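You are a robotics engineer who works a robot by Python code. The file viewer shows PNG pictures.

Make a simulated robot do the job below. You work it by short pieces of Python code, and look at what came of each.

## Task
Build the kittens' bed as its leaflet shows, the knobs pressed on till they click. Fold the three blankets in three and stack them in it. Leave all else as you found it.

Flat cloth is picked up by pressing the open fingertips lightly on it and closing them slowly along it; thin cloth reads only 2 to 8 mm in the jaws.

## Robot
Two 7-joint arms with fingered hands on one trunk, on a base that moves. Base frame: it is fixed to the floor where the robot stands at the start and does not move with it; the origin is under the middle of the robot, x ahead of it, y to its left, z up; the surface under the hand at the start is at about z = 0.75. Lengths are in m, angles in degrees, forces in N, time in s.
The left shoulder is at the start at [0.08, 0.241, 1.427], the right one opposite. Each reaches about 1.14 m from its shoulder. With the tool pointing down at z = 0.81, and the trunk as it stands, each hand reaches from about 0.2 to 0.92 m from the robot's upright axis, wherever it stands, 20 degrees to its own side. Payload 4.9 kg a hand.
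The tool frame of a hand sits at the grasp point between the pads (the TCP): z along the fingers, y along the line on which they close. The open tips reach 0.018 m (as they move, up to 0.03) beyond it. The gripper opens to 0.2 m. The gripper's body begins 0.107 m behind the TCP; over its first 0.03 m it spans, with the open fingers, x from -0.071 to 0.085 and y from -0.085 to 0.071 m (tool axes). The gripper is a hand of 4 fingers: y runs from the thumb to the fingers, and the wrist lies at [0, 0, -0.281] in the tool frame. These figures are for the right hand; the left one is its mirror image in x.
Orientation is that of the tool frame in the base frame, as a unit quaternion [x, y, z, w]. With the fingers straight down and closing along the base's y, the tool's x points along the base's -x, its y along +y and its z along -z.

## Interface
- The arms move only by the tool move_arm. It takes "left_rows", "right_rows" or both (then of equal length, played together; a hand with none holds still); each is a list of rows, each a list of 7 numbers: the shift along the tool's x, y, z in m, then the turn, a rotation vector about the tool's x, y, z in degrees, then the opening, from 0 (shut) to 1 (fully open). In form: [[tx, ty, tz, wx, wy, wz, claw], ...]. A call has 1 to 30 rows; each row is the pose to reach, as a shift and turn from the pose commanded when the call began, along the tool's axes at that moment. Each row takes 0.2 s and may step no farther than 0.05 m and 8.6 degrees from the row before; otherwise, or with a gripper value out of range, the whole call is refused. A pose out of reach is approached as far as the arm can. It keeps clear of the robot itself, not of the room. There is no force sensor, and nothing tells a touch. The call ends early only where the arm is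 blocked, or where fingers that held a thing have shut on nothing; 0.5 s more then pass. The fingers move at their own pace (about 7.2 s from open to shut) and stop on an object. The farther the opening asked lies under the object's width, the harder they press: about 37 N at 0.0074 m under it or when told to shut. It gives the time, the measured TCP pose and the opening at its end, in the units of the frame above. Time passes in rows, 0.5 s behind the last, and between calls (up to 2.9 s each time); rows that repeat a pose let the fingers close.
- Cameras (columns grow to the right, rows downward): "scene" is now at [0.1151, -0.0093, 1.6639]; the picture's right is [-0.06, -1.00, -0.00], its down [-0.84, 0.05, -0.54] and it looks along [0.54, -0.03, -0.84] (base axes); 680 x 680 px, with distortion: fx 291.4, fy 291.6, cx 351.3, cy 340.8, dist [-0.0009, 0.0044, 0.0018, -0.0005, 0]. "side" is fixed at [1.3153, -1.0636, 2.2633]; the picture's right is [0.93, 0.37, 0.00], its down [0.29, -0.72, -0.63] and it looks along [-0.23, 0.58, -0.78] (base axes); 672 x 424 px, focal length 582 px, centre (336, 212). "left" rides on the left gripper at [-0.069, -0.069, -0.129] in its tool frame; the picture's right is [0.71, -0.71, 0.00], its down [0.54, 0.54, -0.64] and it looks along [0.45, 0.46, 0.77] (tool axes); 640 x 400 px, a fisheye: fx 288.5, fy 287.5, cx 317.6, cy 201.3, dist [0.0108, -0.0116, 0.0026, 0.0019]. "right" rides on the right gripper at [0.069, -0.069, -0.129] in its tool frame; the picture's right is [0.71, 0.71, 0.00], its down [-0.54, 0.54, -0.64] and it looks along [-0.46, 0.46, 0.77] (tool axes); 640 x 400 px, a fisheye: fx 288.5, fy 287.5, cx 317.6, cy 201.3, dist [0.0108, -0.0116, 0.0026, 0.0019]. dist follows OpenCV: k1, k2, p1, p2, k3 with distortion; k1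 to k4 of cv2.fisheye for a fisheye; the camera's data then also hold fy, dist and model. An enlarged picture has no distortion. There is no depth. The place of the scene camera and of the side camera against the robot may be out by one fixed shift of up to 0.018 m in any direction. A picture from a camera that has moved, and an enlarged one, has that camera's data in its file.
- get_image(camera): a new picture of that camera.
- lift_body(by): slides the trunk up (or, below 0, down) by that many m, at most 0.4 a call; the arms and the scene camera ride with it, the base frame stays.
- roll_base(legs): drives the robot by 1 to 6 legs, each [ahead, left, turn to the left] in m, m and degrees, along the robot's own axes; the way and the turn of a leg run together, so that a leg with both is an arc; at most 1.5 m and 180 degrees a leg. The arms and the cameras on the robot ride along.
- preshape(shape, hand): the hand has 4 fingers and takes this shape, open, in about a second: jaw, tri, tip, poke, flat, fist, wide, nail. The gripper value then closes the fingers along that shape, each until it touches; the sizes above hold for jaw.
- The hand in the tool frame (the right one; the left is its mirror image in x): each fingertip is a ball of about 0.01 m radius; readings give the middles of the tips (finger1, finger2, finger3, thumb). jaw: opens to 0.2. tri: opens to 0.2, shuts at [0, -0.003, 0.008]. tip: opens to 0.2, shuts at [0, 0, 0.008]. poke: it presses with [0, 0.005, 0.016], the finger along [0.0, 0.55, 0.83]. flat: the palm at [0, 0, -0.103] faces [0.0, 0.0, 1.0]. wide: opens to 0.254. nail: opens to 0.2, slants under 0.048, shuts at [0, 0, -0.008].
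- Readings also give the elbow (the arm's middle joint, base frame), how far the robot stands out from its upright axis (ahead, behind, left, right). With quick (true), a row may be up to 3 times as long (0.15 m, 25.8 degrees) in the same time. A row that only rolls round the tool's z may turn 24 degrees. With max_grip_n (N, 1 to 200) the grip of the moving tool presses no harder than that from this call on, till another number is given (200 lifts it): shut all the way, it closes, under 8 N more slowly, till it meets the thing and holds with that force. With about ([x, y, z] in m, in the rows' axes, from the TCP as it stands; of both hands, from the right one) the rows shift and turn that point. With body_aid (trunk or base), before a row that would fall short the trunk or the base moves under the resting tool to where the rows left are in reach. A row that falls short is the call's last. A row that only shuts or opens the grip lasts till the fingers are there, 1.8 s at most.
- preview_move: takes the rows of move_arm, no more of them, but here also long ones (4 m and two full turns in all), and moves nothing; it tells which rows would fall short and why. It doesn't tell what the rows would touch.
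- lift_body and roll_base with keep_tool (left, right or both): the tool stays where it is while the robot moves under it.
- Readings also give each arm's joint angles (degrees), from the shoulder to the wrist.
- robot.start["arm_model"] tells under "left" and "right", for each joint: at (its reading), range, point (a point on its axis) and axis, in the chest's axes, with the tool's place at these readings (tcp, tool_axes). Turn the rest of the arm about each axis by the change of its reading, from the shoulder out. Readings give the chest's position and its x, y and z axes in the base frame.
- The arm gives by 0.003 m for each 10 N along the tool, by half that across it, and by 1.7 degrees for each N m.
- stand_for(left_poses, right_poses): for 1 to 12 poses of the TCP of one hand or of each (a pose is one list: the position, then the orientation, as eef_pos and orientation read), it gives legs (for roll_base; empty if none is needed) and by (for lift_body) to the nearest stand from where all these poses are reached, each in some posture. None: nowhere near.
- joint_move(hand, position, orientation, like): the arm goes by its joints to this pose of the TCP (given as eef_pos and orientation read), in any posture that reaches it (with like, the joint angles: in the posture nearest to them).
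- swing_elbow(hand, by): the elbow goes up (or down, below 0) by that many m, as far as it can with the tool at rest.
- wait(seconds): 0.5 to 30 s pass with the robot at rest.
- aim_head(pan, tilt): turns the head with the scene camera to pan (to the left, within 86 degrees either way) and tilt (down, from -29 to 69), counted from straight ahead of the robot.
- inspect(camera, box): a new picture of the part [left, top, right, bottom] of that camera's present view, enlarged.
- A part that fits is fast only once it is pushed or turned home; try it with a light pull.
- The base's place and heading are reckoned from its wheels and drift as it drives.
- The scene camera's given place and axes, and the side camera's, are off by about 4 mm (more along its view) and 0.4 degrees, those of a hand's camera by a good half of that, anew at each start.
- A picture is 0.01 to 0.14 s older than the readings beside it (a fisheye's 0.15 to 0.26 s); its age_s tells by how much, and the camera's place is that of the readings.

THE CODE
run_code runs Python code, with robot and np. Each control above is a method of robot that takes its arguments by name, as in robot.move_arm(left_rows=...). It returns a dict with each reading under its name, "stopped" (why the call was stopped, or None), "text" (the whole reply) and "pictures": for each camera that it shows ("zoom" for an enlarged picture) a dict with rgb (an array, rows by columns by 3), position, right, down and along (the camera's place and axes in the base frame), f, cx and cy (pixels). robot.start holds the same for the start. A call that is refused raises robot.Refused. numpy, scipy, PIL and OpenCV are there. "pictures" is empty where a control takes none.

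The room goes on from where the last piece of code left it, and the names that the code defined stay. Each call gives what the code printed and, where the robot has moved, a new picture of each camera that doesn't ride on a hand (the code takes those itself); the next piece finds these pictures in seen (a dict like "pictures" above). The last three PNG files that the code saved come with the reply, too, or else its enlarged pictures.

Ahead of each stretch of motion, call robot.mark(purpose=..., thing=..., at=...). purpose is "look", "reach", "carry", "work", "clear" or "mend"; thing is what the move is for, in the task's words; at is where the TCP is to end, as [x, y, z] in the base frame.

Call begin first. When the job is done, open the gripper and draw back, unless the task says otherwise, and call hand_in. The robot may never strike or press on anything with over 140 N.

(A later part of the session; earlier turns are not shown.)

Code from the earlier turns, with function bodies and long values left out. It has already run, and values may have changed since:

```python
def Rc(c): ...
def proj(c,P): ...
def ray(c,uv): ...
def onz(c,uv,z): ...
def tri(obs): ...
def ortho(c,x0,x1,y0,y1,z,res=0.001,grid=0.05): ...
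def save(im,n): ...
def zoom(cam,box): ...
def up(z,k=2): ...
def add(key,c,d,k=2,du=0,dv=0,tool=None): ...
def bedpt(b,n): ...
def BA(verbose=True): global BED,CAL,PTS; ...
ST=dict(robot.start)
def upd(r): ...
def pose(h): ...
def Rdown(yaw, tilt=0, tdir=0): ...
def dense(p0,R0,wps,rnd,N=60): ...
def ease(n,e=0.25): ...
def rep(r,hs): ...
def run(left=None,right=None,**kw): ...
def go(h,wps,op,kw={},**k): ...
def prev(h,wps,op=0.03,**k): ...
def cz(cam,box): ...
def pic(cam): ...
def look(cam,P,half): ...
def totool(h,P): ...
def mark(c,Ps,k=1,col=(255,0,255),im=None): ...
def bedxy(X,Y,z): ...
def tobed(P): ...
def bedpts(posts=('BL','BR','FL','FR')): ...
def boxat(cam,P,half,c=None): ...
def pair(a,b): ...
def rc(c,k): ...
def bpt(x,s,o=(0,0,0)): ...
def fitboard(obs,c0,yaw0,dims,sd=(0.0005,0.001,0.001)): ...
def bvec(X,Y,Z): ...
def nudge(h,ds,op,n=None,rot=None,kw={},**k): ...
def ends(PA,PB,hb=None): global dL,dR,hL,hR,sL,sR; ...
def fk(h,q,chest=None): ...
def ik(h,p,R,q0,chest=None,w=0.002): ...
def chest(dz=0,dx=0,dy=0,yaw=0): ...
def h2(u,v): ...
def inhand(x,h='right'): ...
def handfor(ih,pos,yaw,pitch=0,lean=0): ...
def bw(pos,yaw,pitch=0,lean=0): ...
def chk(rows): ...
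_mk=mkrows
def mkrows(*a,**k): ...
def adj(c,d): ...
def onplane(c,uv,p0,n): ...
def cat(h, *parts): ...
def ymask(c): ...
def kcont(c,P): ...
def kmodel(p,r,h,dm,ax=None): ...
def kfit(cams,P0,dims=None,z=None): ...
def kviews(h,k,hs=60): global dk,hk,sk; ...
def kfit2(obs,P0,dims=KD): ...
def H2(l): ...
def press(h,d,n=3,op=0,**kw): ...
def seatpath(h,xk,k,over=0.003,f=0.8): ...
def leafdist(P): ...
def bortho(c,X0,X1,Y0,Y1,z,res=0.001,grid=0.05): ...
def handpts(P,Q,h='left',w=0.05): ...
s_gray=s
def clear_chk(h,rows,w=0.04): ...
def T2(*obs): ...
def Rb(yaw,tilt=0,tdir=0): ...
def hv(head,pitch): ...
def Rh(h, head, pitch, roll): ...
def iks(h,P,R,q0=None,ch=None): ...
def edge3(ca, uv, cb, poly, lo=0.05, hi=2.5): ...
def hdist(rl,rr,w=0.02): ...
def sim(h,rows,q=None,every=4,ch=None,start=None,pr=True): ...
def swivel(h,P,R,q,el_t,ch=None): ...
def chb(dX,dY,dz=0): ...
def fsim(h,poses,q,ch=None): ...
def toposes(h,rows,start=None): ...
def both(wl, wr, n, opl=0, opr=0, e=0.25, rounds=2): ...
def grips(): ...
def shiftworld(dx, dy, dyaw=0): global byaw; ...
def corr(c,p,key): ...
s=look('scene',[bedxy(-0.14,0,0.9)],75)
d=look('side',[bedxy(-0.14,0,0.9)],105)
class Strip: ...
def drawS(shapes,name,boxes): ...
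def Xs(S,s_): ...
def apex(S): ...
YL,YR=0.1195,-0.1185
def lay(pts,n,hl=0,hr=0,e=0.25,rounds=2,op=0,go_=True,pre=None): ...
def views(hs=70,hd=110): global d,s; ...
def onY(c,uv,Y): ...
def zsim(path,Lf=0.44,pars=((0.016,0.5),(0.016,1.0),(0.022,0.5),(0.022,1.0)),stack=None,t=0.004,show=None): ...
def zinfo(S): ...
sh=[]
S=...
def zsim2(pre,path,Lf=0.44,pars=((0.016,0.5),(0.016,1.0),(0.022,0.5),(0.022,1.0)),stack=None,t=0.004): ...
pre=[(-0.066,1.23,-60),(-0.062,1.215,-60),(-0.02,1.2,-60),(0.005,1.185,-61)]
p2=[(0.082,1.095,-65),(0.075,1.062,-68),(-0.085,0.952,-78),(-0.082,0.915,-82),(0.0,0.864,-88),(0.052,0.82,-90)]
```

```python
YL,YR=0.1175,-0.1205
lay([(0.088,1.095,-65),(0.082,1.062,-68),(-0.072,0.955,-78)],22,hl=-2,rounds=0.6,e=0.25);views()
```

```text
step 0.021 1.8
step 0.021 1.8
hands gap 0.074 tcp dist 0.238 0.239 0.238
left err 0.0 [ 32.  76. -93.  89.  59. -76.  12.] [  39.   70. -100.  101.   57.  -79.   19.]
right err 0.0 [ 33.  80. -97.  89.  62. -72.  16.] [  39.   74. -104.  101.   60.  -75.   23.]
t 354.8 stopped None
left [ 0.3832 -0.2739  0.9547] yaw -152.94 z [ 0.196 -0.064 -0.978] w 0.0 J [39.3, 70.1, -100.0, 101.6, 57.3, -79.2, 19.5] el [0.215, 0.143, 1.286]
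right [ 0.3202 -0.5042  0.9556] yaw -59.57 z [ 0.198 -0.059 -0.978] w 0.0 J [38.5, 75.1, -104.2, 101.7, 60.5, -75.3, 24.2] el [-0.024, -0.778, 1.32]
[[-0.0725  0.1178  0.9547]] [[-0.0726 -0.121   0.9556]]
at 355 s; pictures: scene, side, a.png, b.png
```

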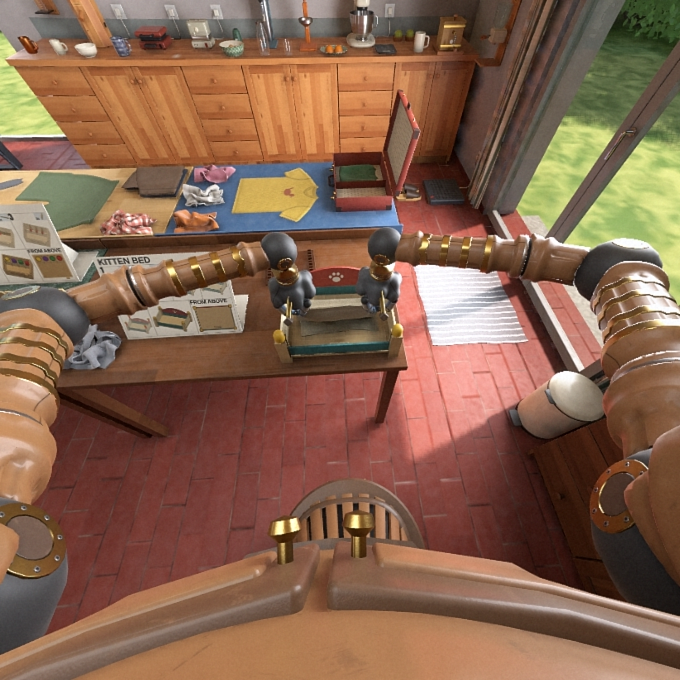

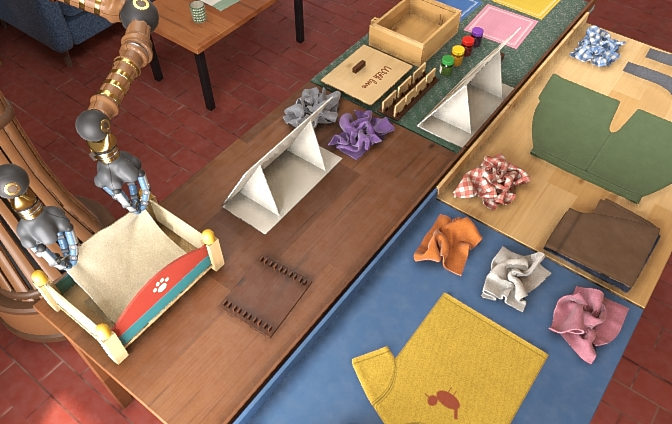

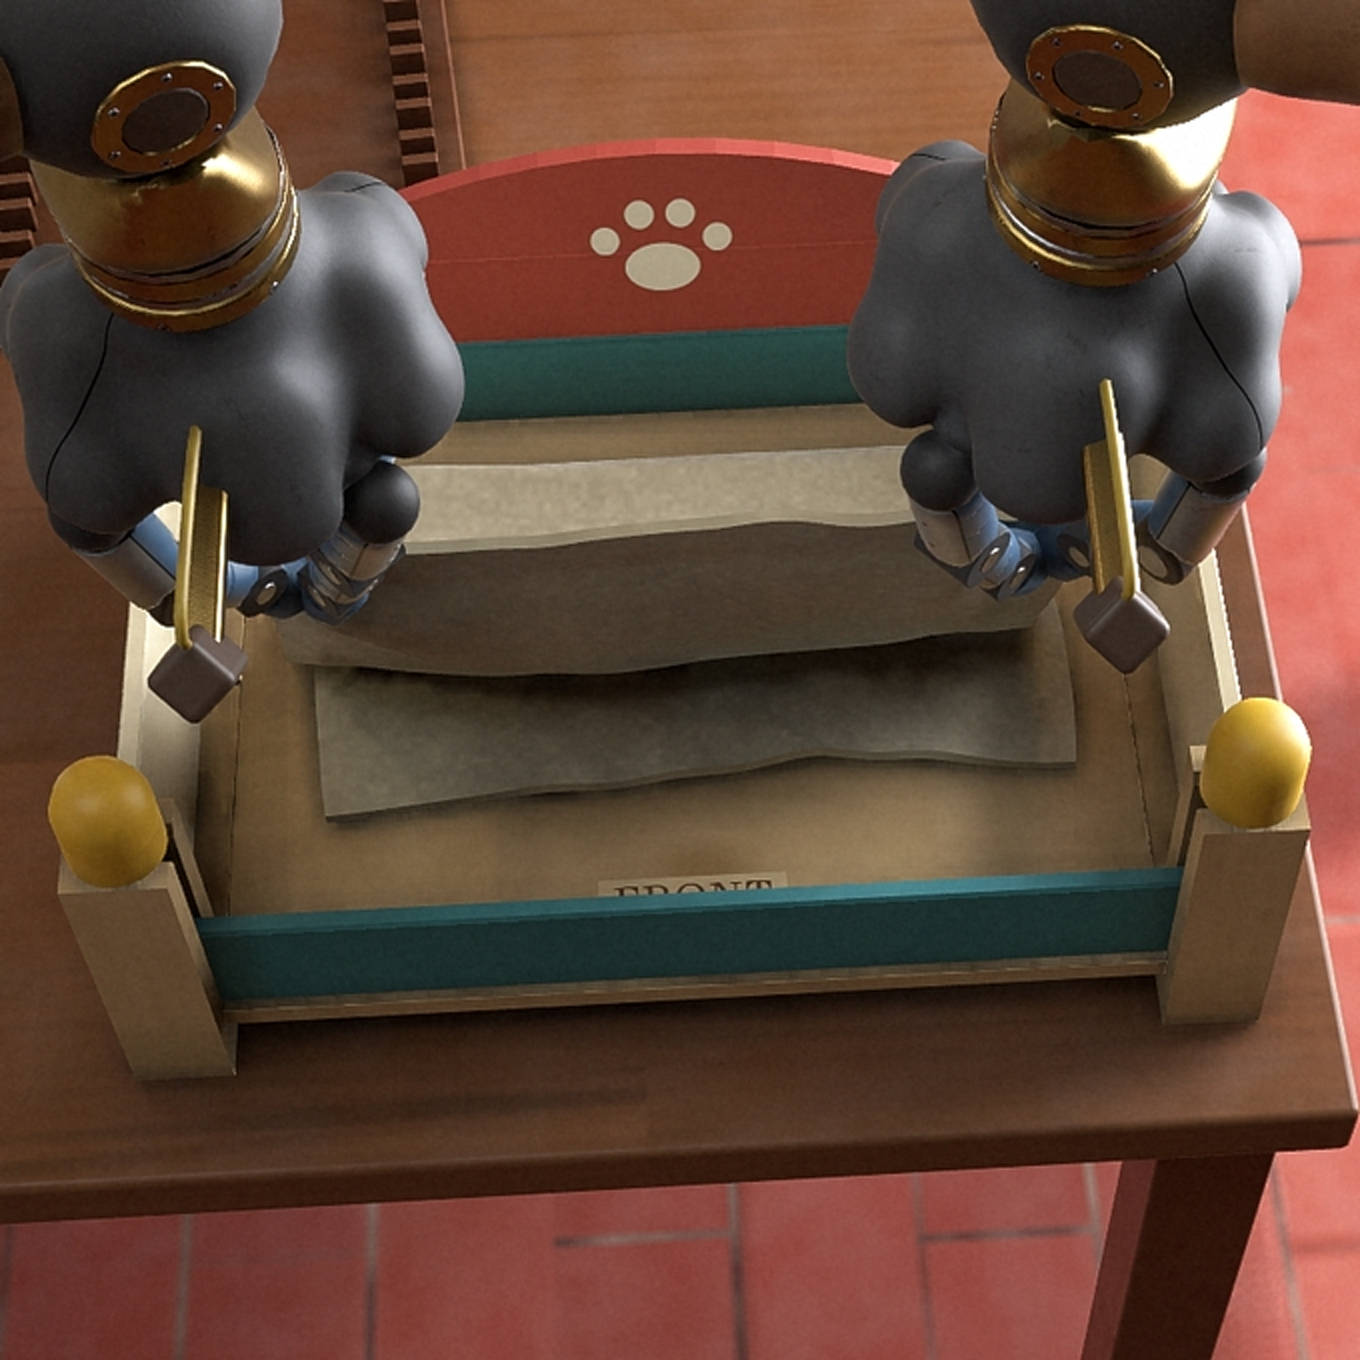

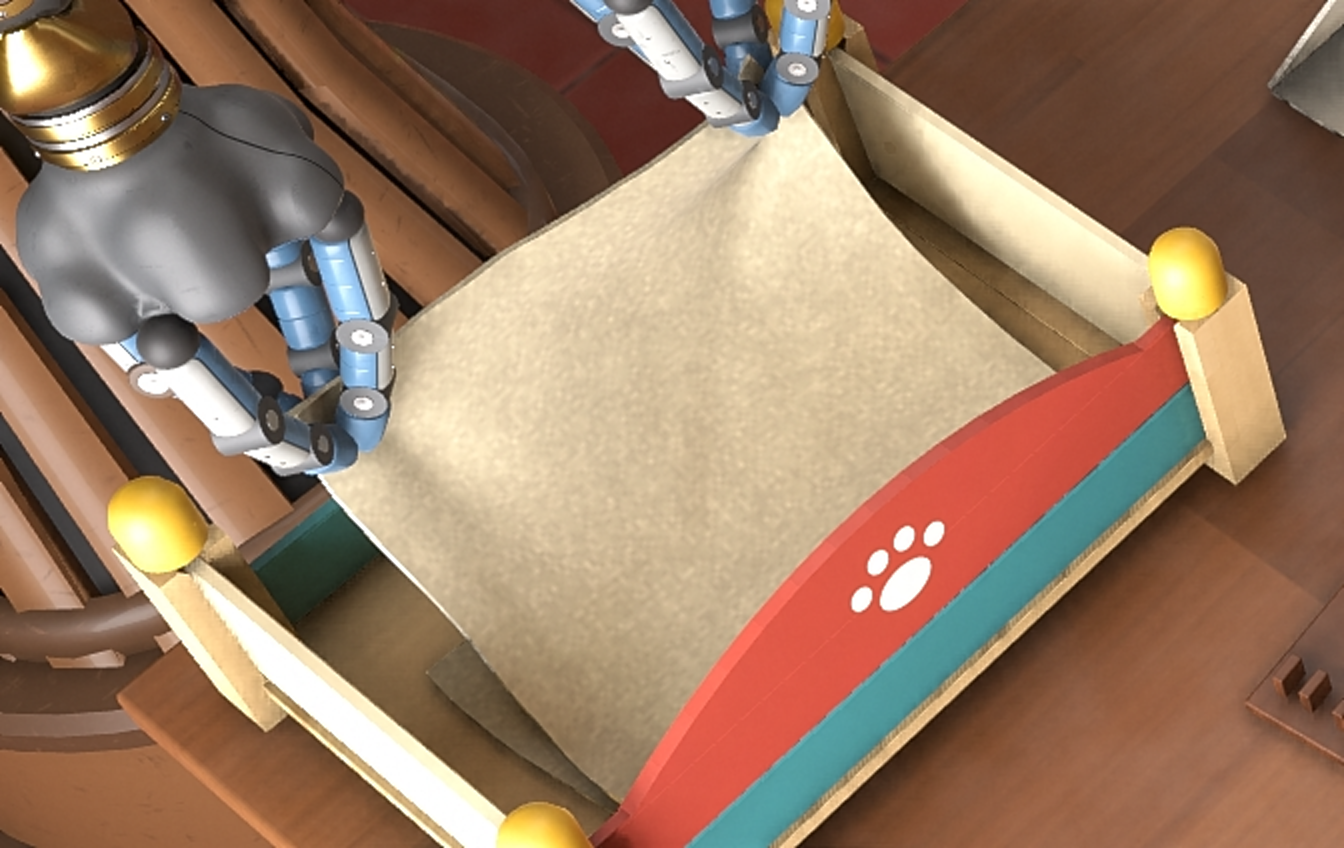

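```python
for z in [0.79,0.795,0.80]: print([tobed(onz(s,h2(*u),z))[0,:2].round(3) for u in [(420,464),(550,463),(680,452),(890,446)]])
pre=[(-0.057,1.23,-60),(-0.053,1.215,-60),(-0.02,1.2,-60),(0.005,1.185,-61),(0.088,1.095,-65),(0.082,1.062,-68),(-0.072,0.955,-78)]
p2=[(-0.075,0.925,-80),(-0.06,0.90,-82),(0.01,0.864,-86),(0.058,0.82,-86)]
zsim2(pre,p2)
```

```text
[array([0.099, 0.103]), array([0.096, 0.051]), array([ 0.099, -0.002]), array([ 0.097, -0.087])]
[array([0.095, 0.103]), array([0.092, 0.05 ]), array([ 0.095, -0.002]), array([ 0.093, -0.087])]
[array([0.09 , 0.102]), array([0.088, 0.05 ]), array([ 0.091, -0.002]), array([ 0.089, -0.086])]
0.016 0.5 end -0.059 | fold1 s 0.150 X 0.088 | fold2 s 0.305 X -0.056 | top 0.798
0.016 1.0 end -0.059 | fold1 s 0.150 X 0.089 | fold2 s 0.305 X -0.056 | top 0.798
0.022 0.5 end -0.058 | fold1 s 0.150 X 0.085 | fold2 s 0.300 X -0.055 | top 0.804
0.022 1.0 end -0.057 | fold1 s 0.150 X 0.085 | fold2 s 0.305 X -0.055 | top 0.804
at 355 s; pictures: a.png
```

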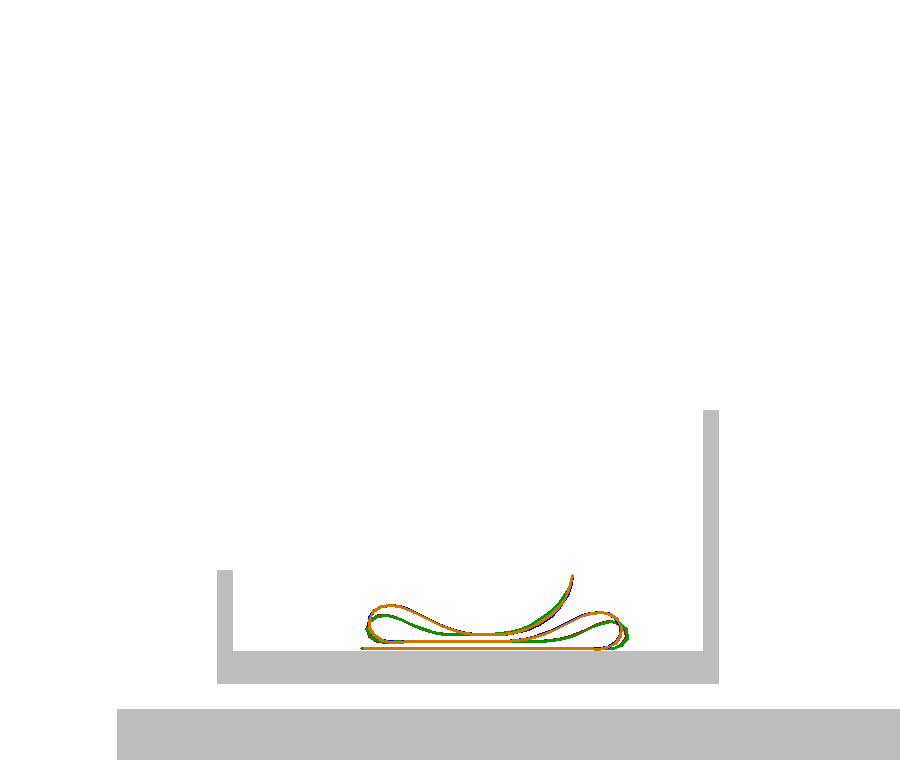

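```python
lay([(-0.075,0.925,-80),(-0.06,0.90,-82),(0.01,0.864,-85),(0.058,0.819,-86)],14,hl=0,rounds=0.6,e=0.3);views()
cl=pic('left');cr=pic('right');save(np.hstack([cl['rgb'],cr['rgb']]),'c.png')
```

```text
step 0.021 1.4
step 0.021 1.4
hands gap 0.074 tcp dist 0.238 0.239 0.238
left err 0.0 [ 28.  66. -98.  75.  64. -74.   7.] [ 16.  64. -94.  49.  69. -68.  -7.]
right err 0.0 [  29.   70. -103.   75.   68.  -70.    8.] [ 17.  66. -99.  50.  74. -65.  -7.]
t 358.4 stopped None
left [ 0.51   -0.3084  0.8192] yaw -150.03 z [ 0.071 -0.016 -0.997] w 0.0 J [17.3, 64.2, -93.9, 51.0, 68.3, -67.8, -5.9] el [0.219, -0.017, 1.249]
right [ 0.447  -0.5375  0.8183] yaw -60.25 z [ 0.069 -0.012 -0.998] w 0.0 J [17.7, 66.1, -98.1, 51.1, 72.9, -65.6, -6.1] el [0.053, -0.642, 1.259]
[[0.059  0.1179 0.8192]] [[ 0.0585 -0.1197  0.8183]]
at 358 s; pictures: scene, side, a.png, b.png, c.png
```

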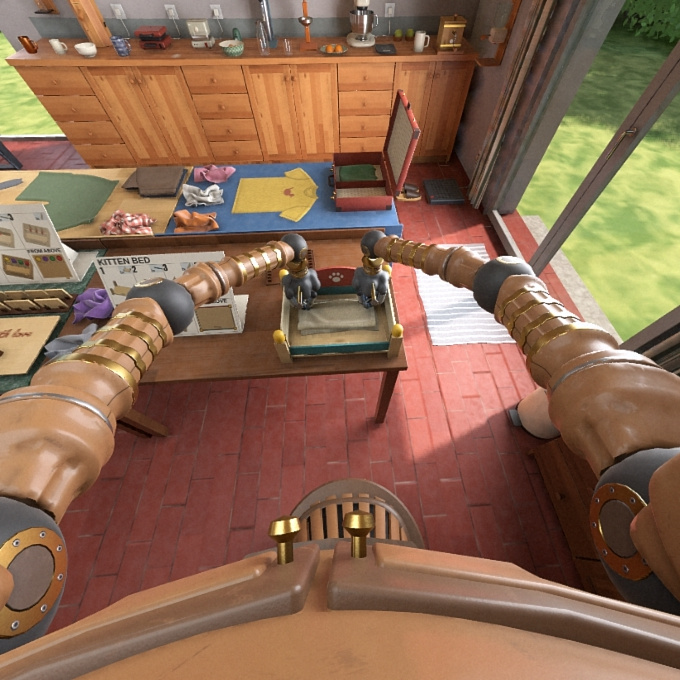

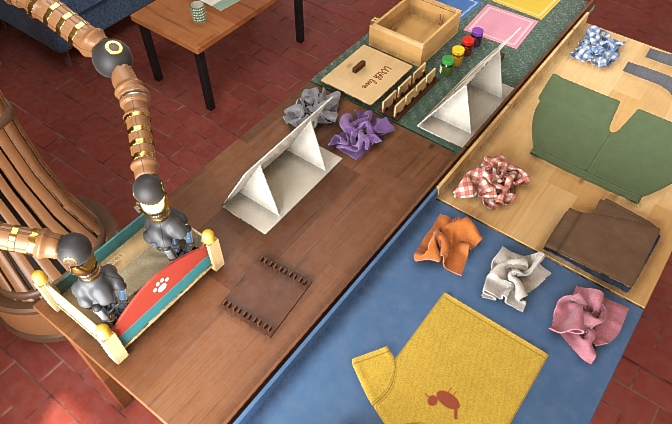

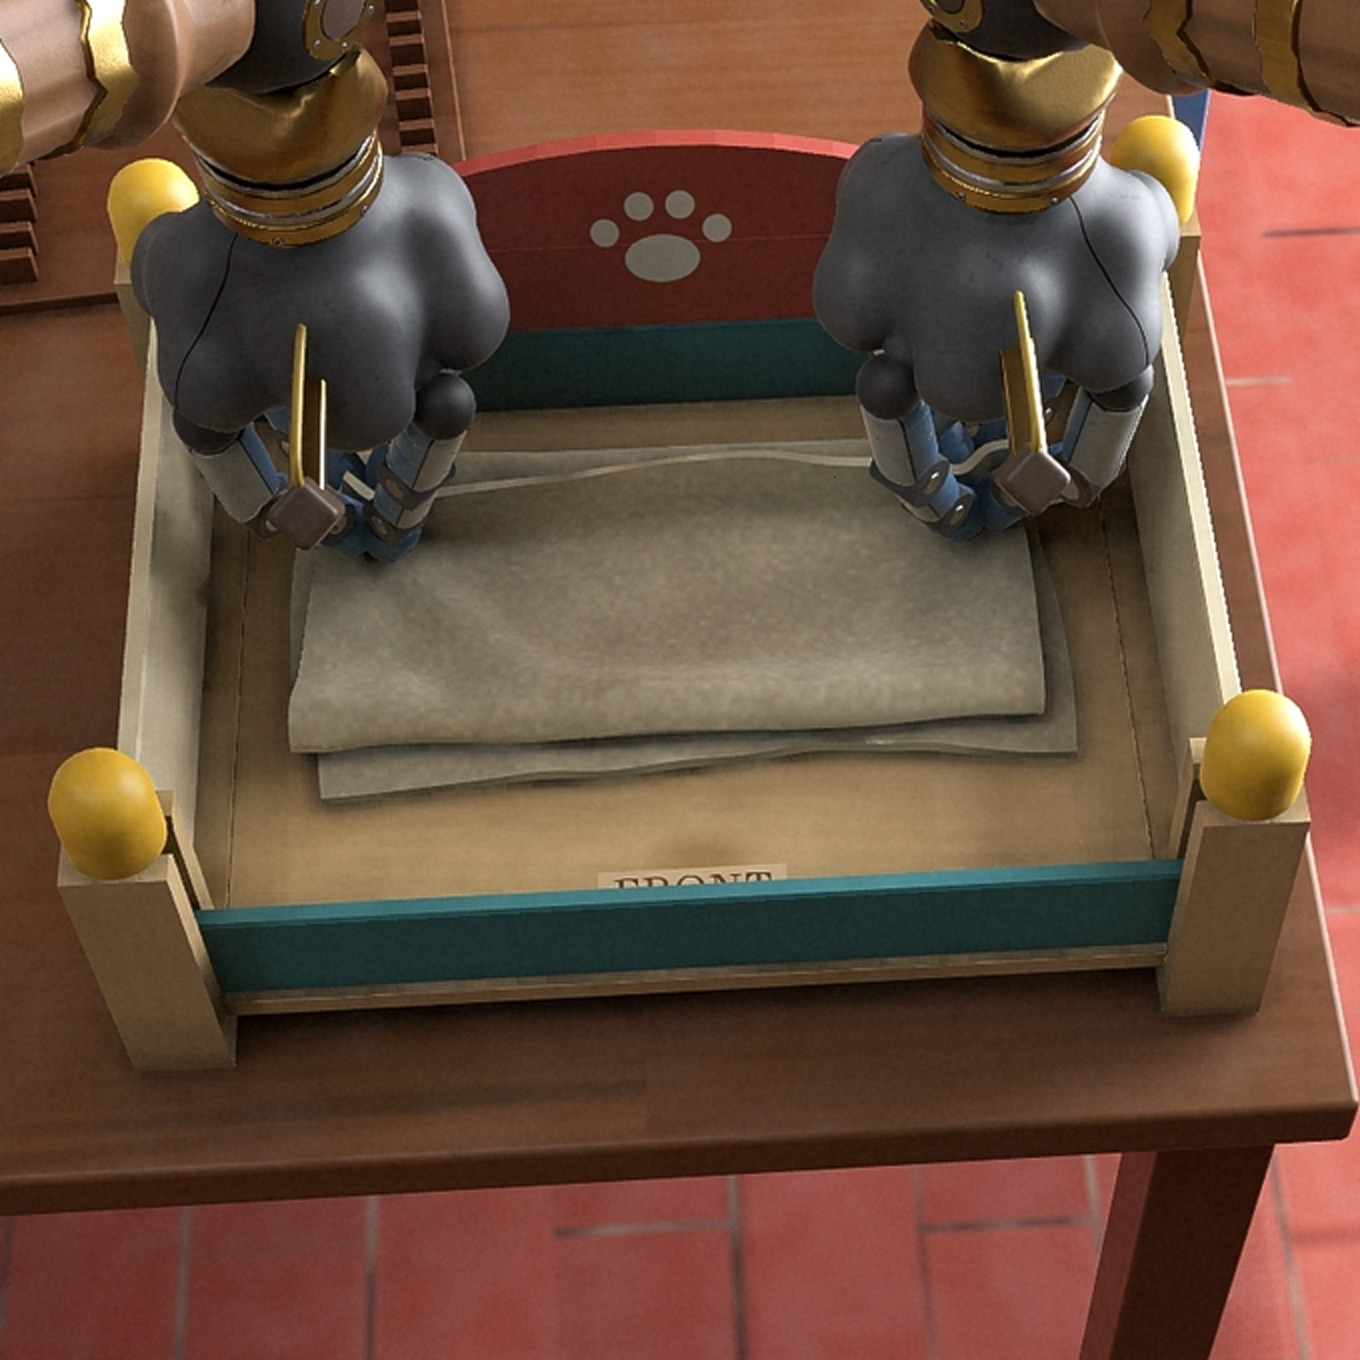

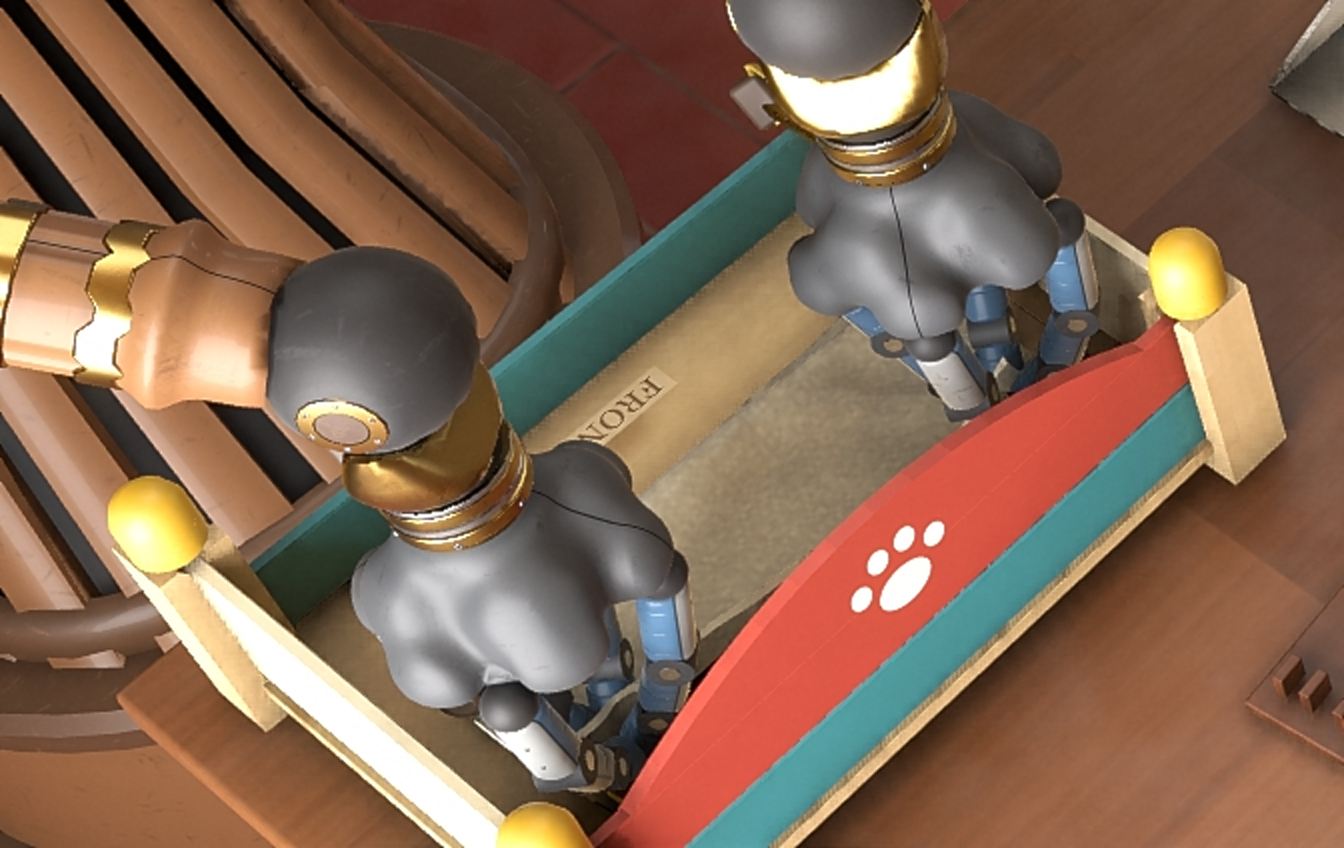

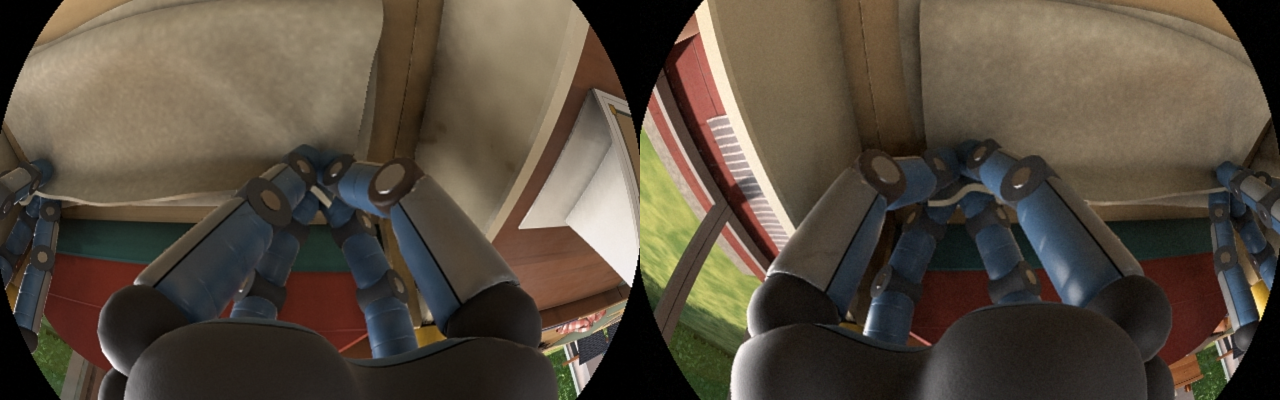

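```python
print('hem',[tobed(onz(s,h2(*u),0.781))[0,:2].round(3) for u in [(322,799),(550,777),(700,760),(830,744),(1000,751),(1076,751)]])
print('fold2',[tobed(onz(s,h2(*u),0.788))[0,:2].round(3) for u in [(291,750),(500,738),(700,733),(900,724),(1044,712)]])
robot.mark(purpose='clear',thing='cream blanket',at=[float(x) for x in bedxy(0.05,YL,0.95)])
r=run(left=[[0,0,0,0,0,0,0.14]],right=[[0,0,0,0,0,0,0.14]])
lay([(0.066,0.835,-86),(0.062,0.87,-86),(0.04,0.97,-84)],9,op=0.028,rounds=0.5);views()
```

```text
hem [array([-0.06 ,  0.139]), array([-0.055,  0.053]), array([-0.05 , -0.004]), array([-0.046, -0.054]), array([-0.053, -0.118]), array([-0.055, -0.147])]
fold2 [array([-0.042,  0.15 ]), array([-0.041,  0.071]), array([-0.043, -0.005]), array([-0.043, -0.081]), array([-0.041, -0.136])]
t 360.2 stopped None
left [ 0.5103 -0.3081  0.819 ] yaw -150.03 z [ 0.072 -0.014 -0.997] w 0.0269 J [17.3, 64.2, -93.9, 51.0, 68.3, -67.9, -5.8] el [0.219, -0.017, 1.249]
right [ 0.4472 -0.5375  0.8183] yaw -60.25 z [ 0.069 -0.012 -0.998] w 0.0255 J [17.7, 66.1, -98.1, 51.1, 72.9, -65.6, -6.1] el [0.053, -0.642, 1.259]
step 0.023 0.4
step 0.023 0.4
hands gap 0.074 tcp dist 0.238 0.238 0.238
left err 0.0 [ 22.  69. -93.  63.  69. -75.  -1.] [ 26.  73. -92.  74.  69. -79.   4.]
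right err 0.0 [ 23.  72. -98.  63.  73. -72.  -1.] [ 27.  76. -97.  74.  73. -76.   5.]
t 362.6 stopped None
left [ 0.491  -0.3035  0.9696] yaw -150.57 z [ 0.096 -0.028 -0.995] w 0.028 J [27.2, 73.3, -92.8, 74.9, 69.8, -79.0, 4.6] el [0.243, 0.058, 1.314]
right [ 0.4287 -0.5334  0.97  ] yaw -60.22 z [ 0.098 -0.034 -0.995] w 0.0274 J [27.2, 76.7, -97.4, 75.0, 73.6, -75.9, 6.0] el [0.038, -0.718, 1.337]
[[0.0393 0.1176 0.9696]] [[ 0.0398 -0.1206  0.97  ]]
at 363 s; pictures: scene, side, a.png, b.png
```

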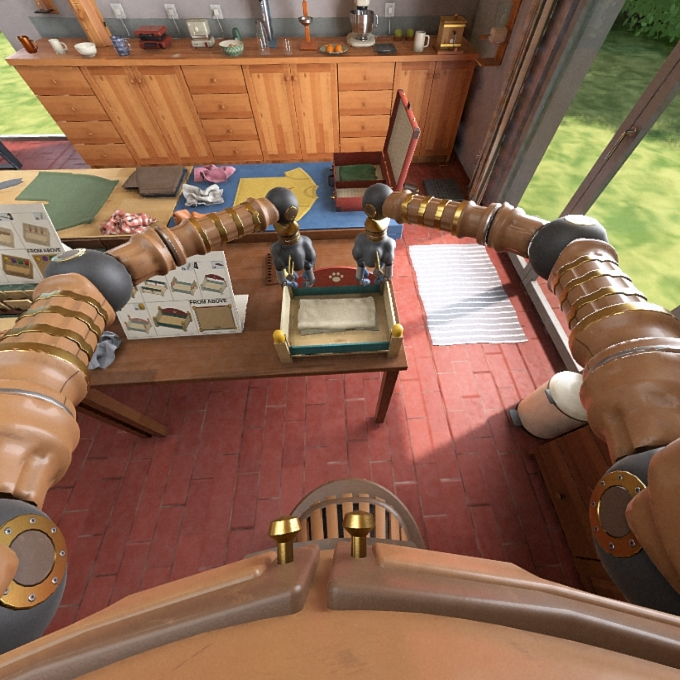

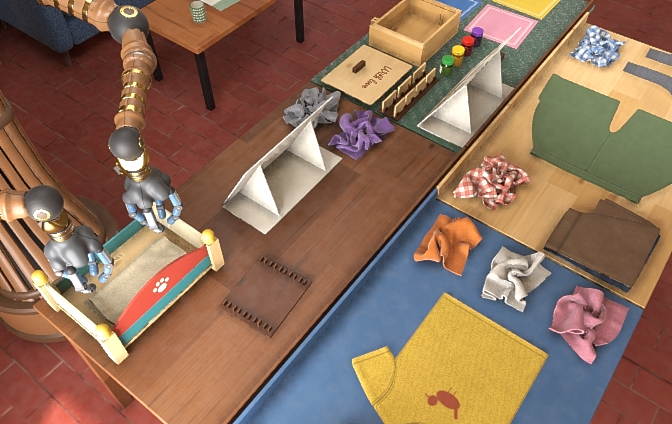

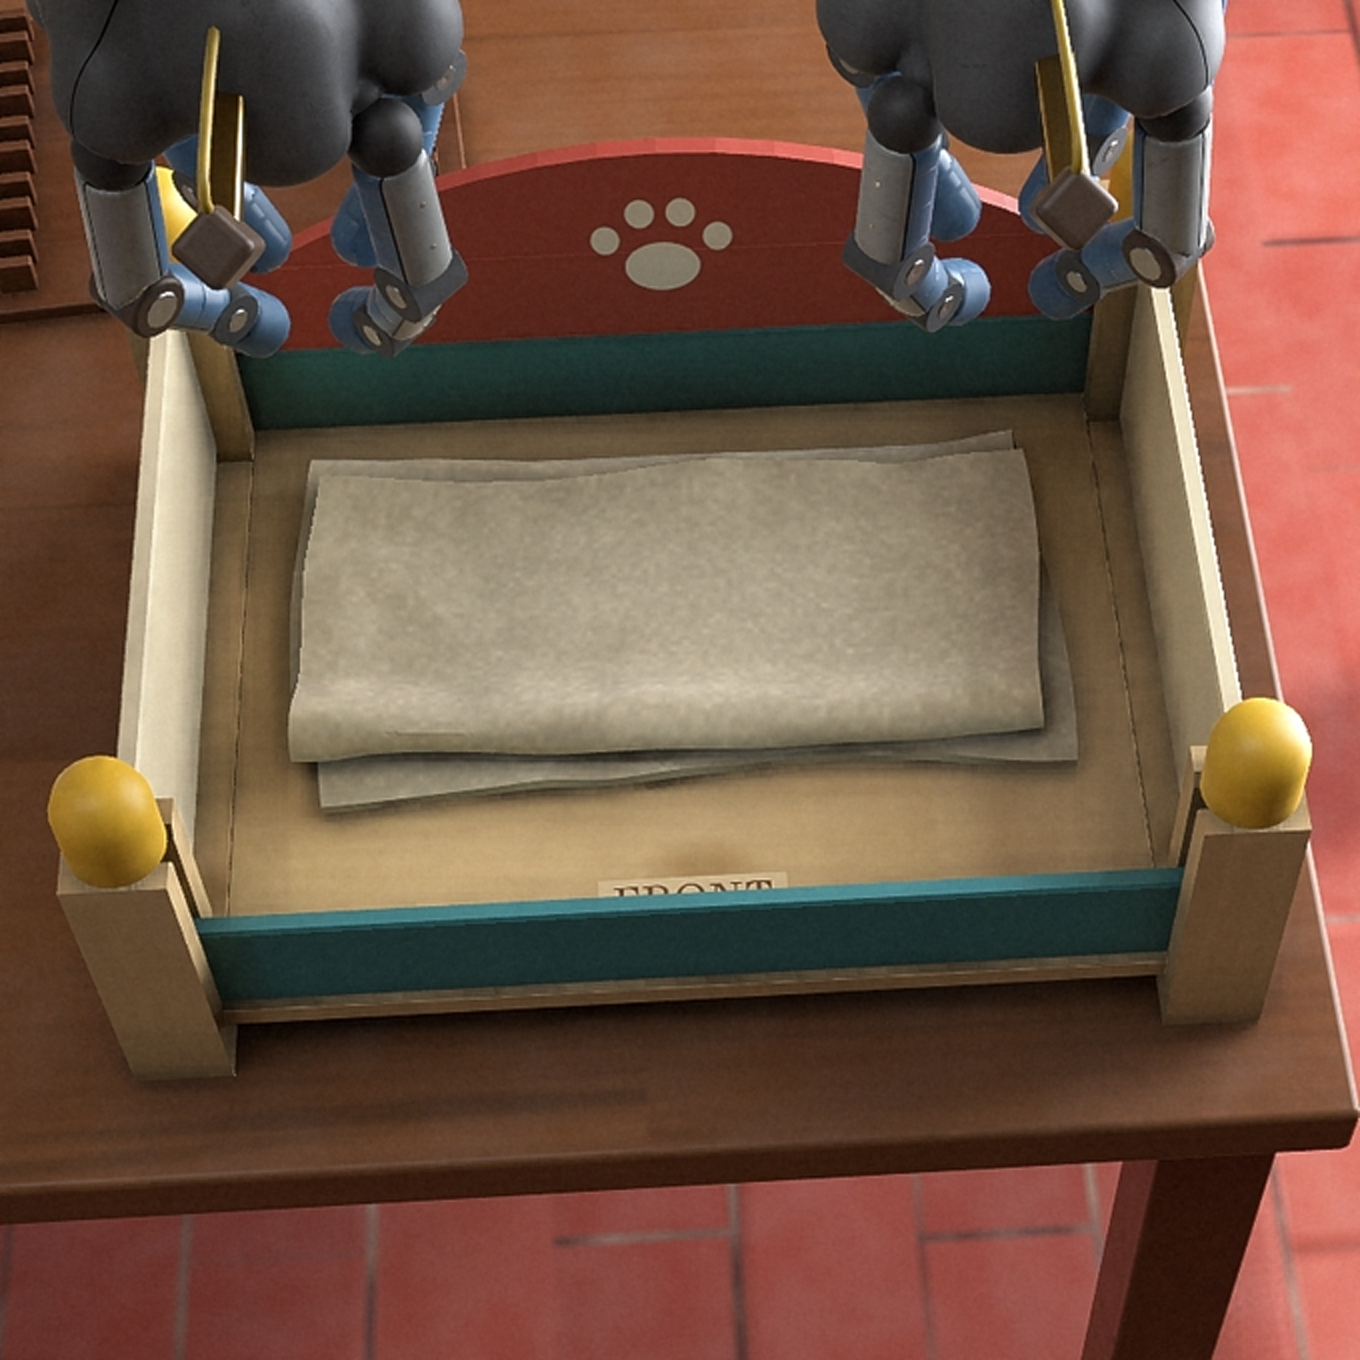

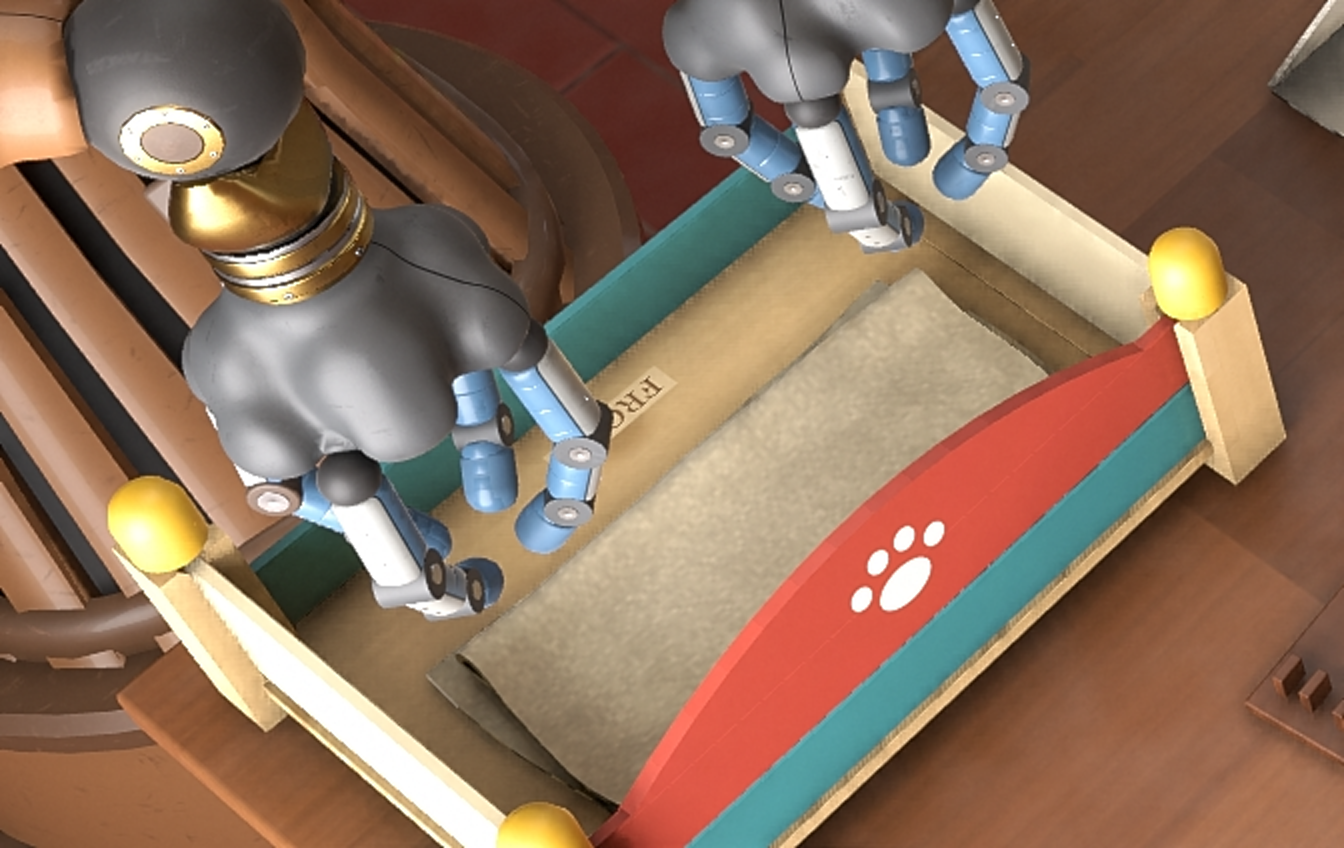

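```python
import inspect as _i
sd=pic('side'); sc=pic('scene')
save(up(sd,2),'a.png'); save(up(sc,1),'b.png')
d=look('side',[bedxy(0.04,0.93,0.77)],60); save(up(d,2),'c.png')
```

```text
at 363 s; pictures: a.png, b.png, c.png
```

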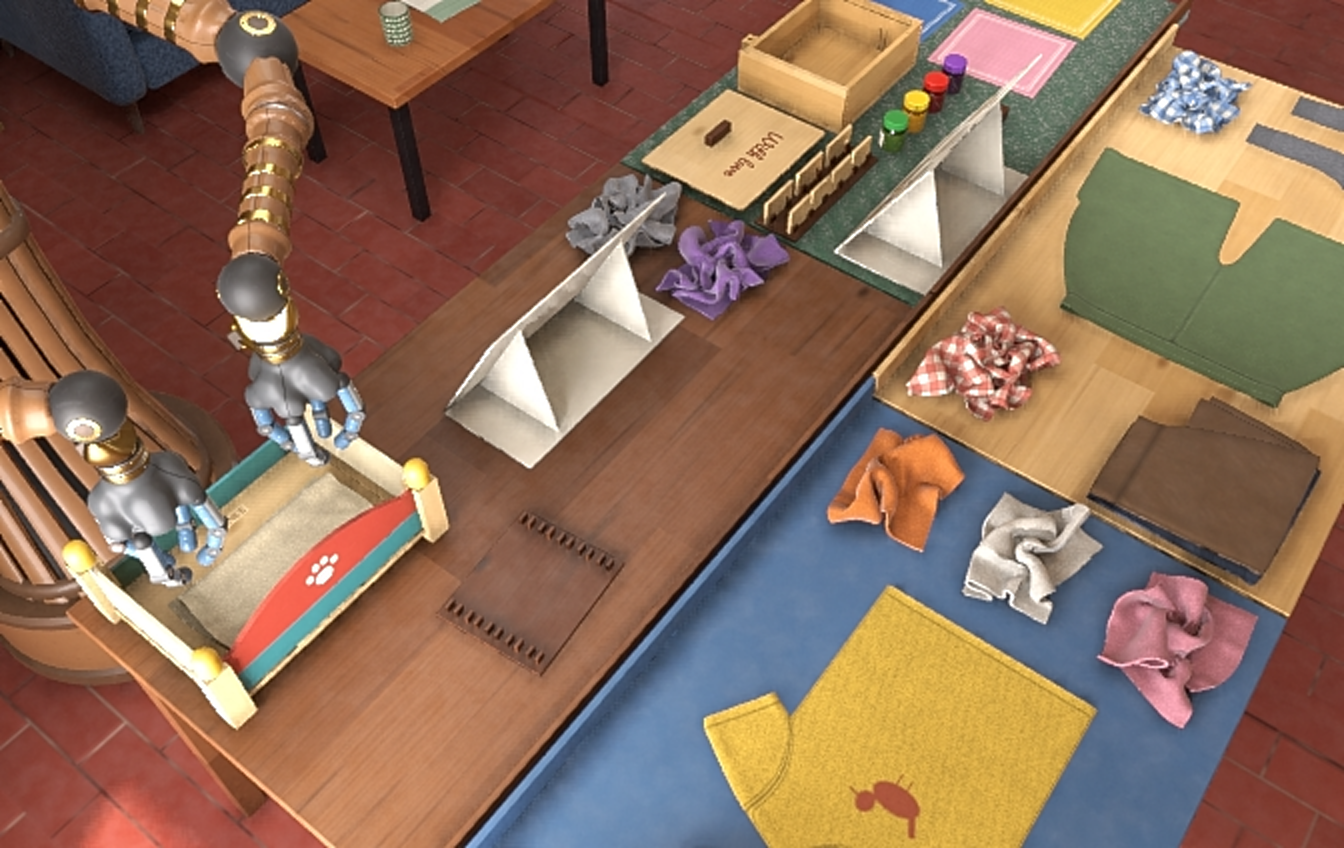

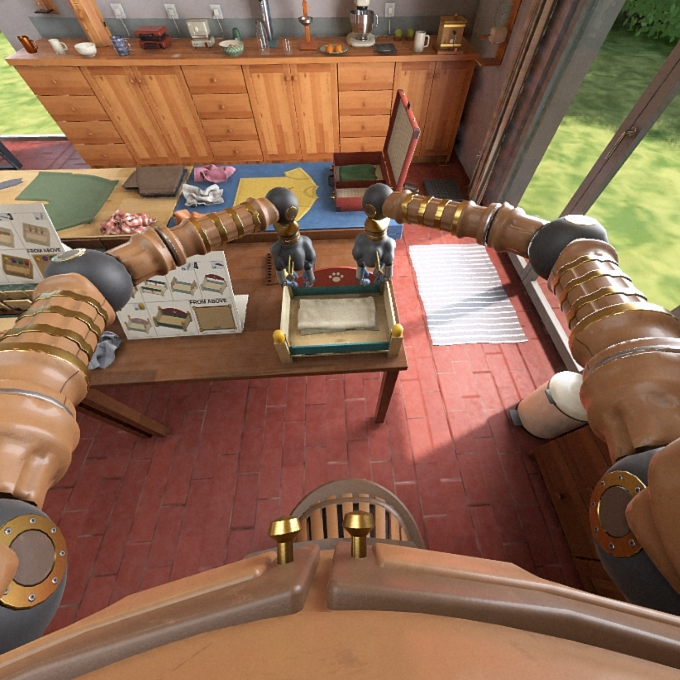

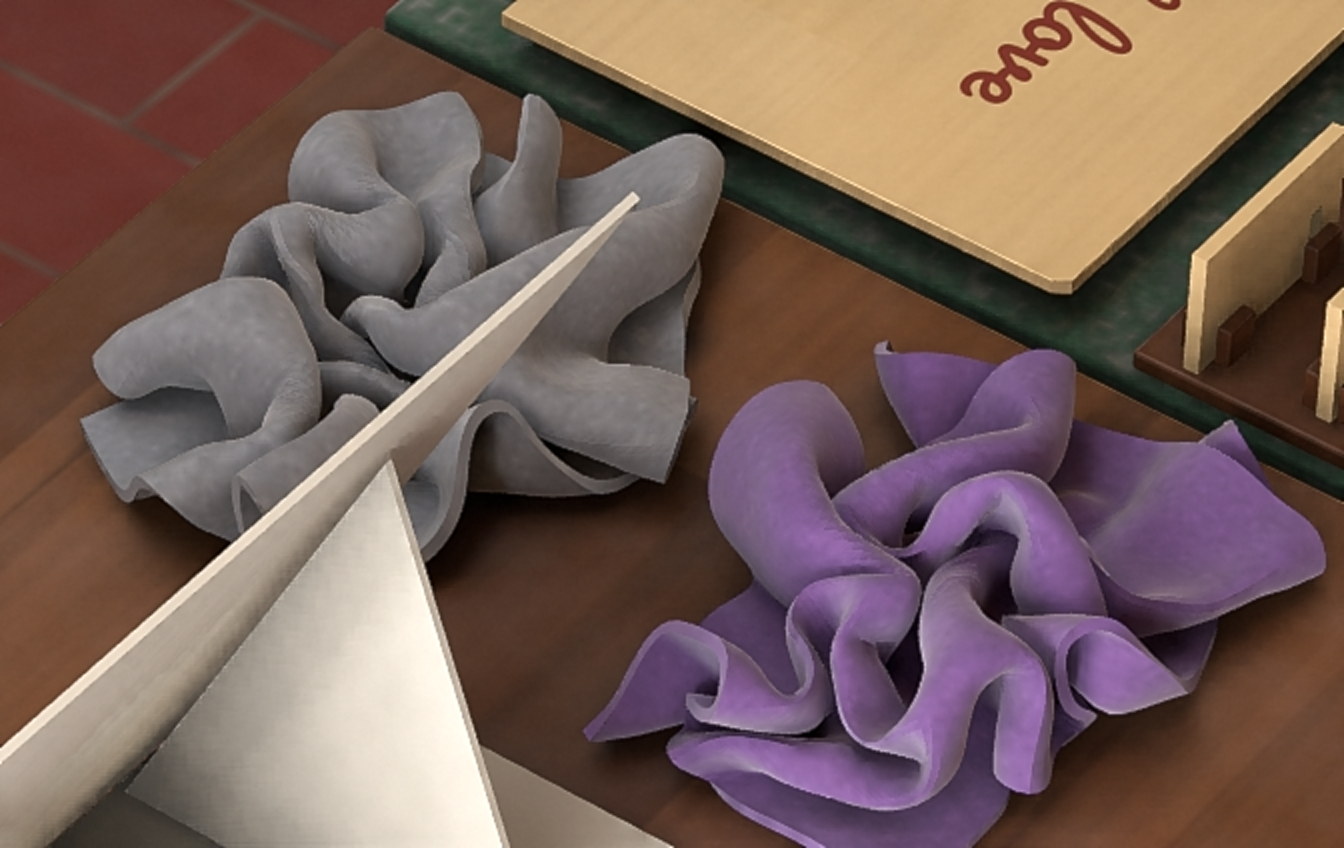

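```python
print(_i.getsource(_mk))
print(ST['chest position'],tobed(np.array(ST['chest position'])),ST['trunk travel left (down, up)'],ST['robot x, y, heading'])
dg=look('side',[bedxy(-0.07,0.92,0.77)],34); save(up(dg,2),'a.png')
for pit in(-90,-75,-65,-55):
    for hd_ in (45,):
        print(pit,hd_,end=' ');iks('left',bedxy(-0.125,0.85,0.79),Rh('left',hd_,pit,180))
print(type(s_gray),s_gray['position'],s_gray['rgb'].shape)
save(up(s_gray,2),'b.png')
```

```text
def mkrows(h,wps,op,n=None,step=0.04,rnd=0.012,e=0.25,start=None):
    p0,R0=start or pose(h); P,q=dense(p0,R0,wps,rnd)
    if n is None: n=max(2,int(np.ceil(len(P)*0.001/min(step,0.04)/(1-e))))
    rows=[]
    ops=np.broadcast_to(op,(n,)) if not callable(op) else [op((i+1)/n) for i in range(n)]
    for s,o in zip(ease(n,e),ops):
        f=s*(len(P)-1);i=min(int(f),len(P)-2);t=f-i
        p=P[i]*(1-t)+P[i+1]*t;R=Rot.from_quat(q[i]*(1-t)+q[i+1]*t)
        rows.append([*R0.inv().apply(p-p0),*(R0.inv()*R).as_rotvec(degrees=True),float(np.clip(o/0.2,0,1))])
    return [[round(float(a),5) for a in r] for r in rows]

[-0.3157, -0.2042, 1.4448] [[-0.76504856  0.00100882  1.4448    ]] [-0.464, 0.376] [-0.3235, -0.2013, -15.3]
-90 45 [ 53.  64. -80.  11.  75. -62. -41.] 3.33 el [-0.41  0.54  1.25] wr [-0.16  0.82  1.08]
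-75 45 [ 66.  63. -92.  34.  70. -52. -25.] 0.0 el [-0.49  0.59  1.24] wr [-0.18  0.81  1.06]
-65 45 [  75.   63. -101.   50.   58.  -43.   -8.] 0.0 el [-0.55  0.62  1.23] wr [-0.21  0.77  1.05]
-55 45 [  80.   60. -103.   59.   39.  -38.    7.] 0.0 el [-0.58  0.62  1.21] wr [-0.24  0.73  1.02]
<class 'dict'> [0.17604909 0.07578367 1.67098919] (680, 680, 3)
at 363 s; pictures: a.png, b.png
```

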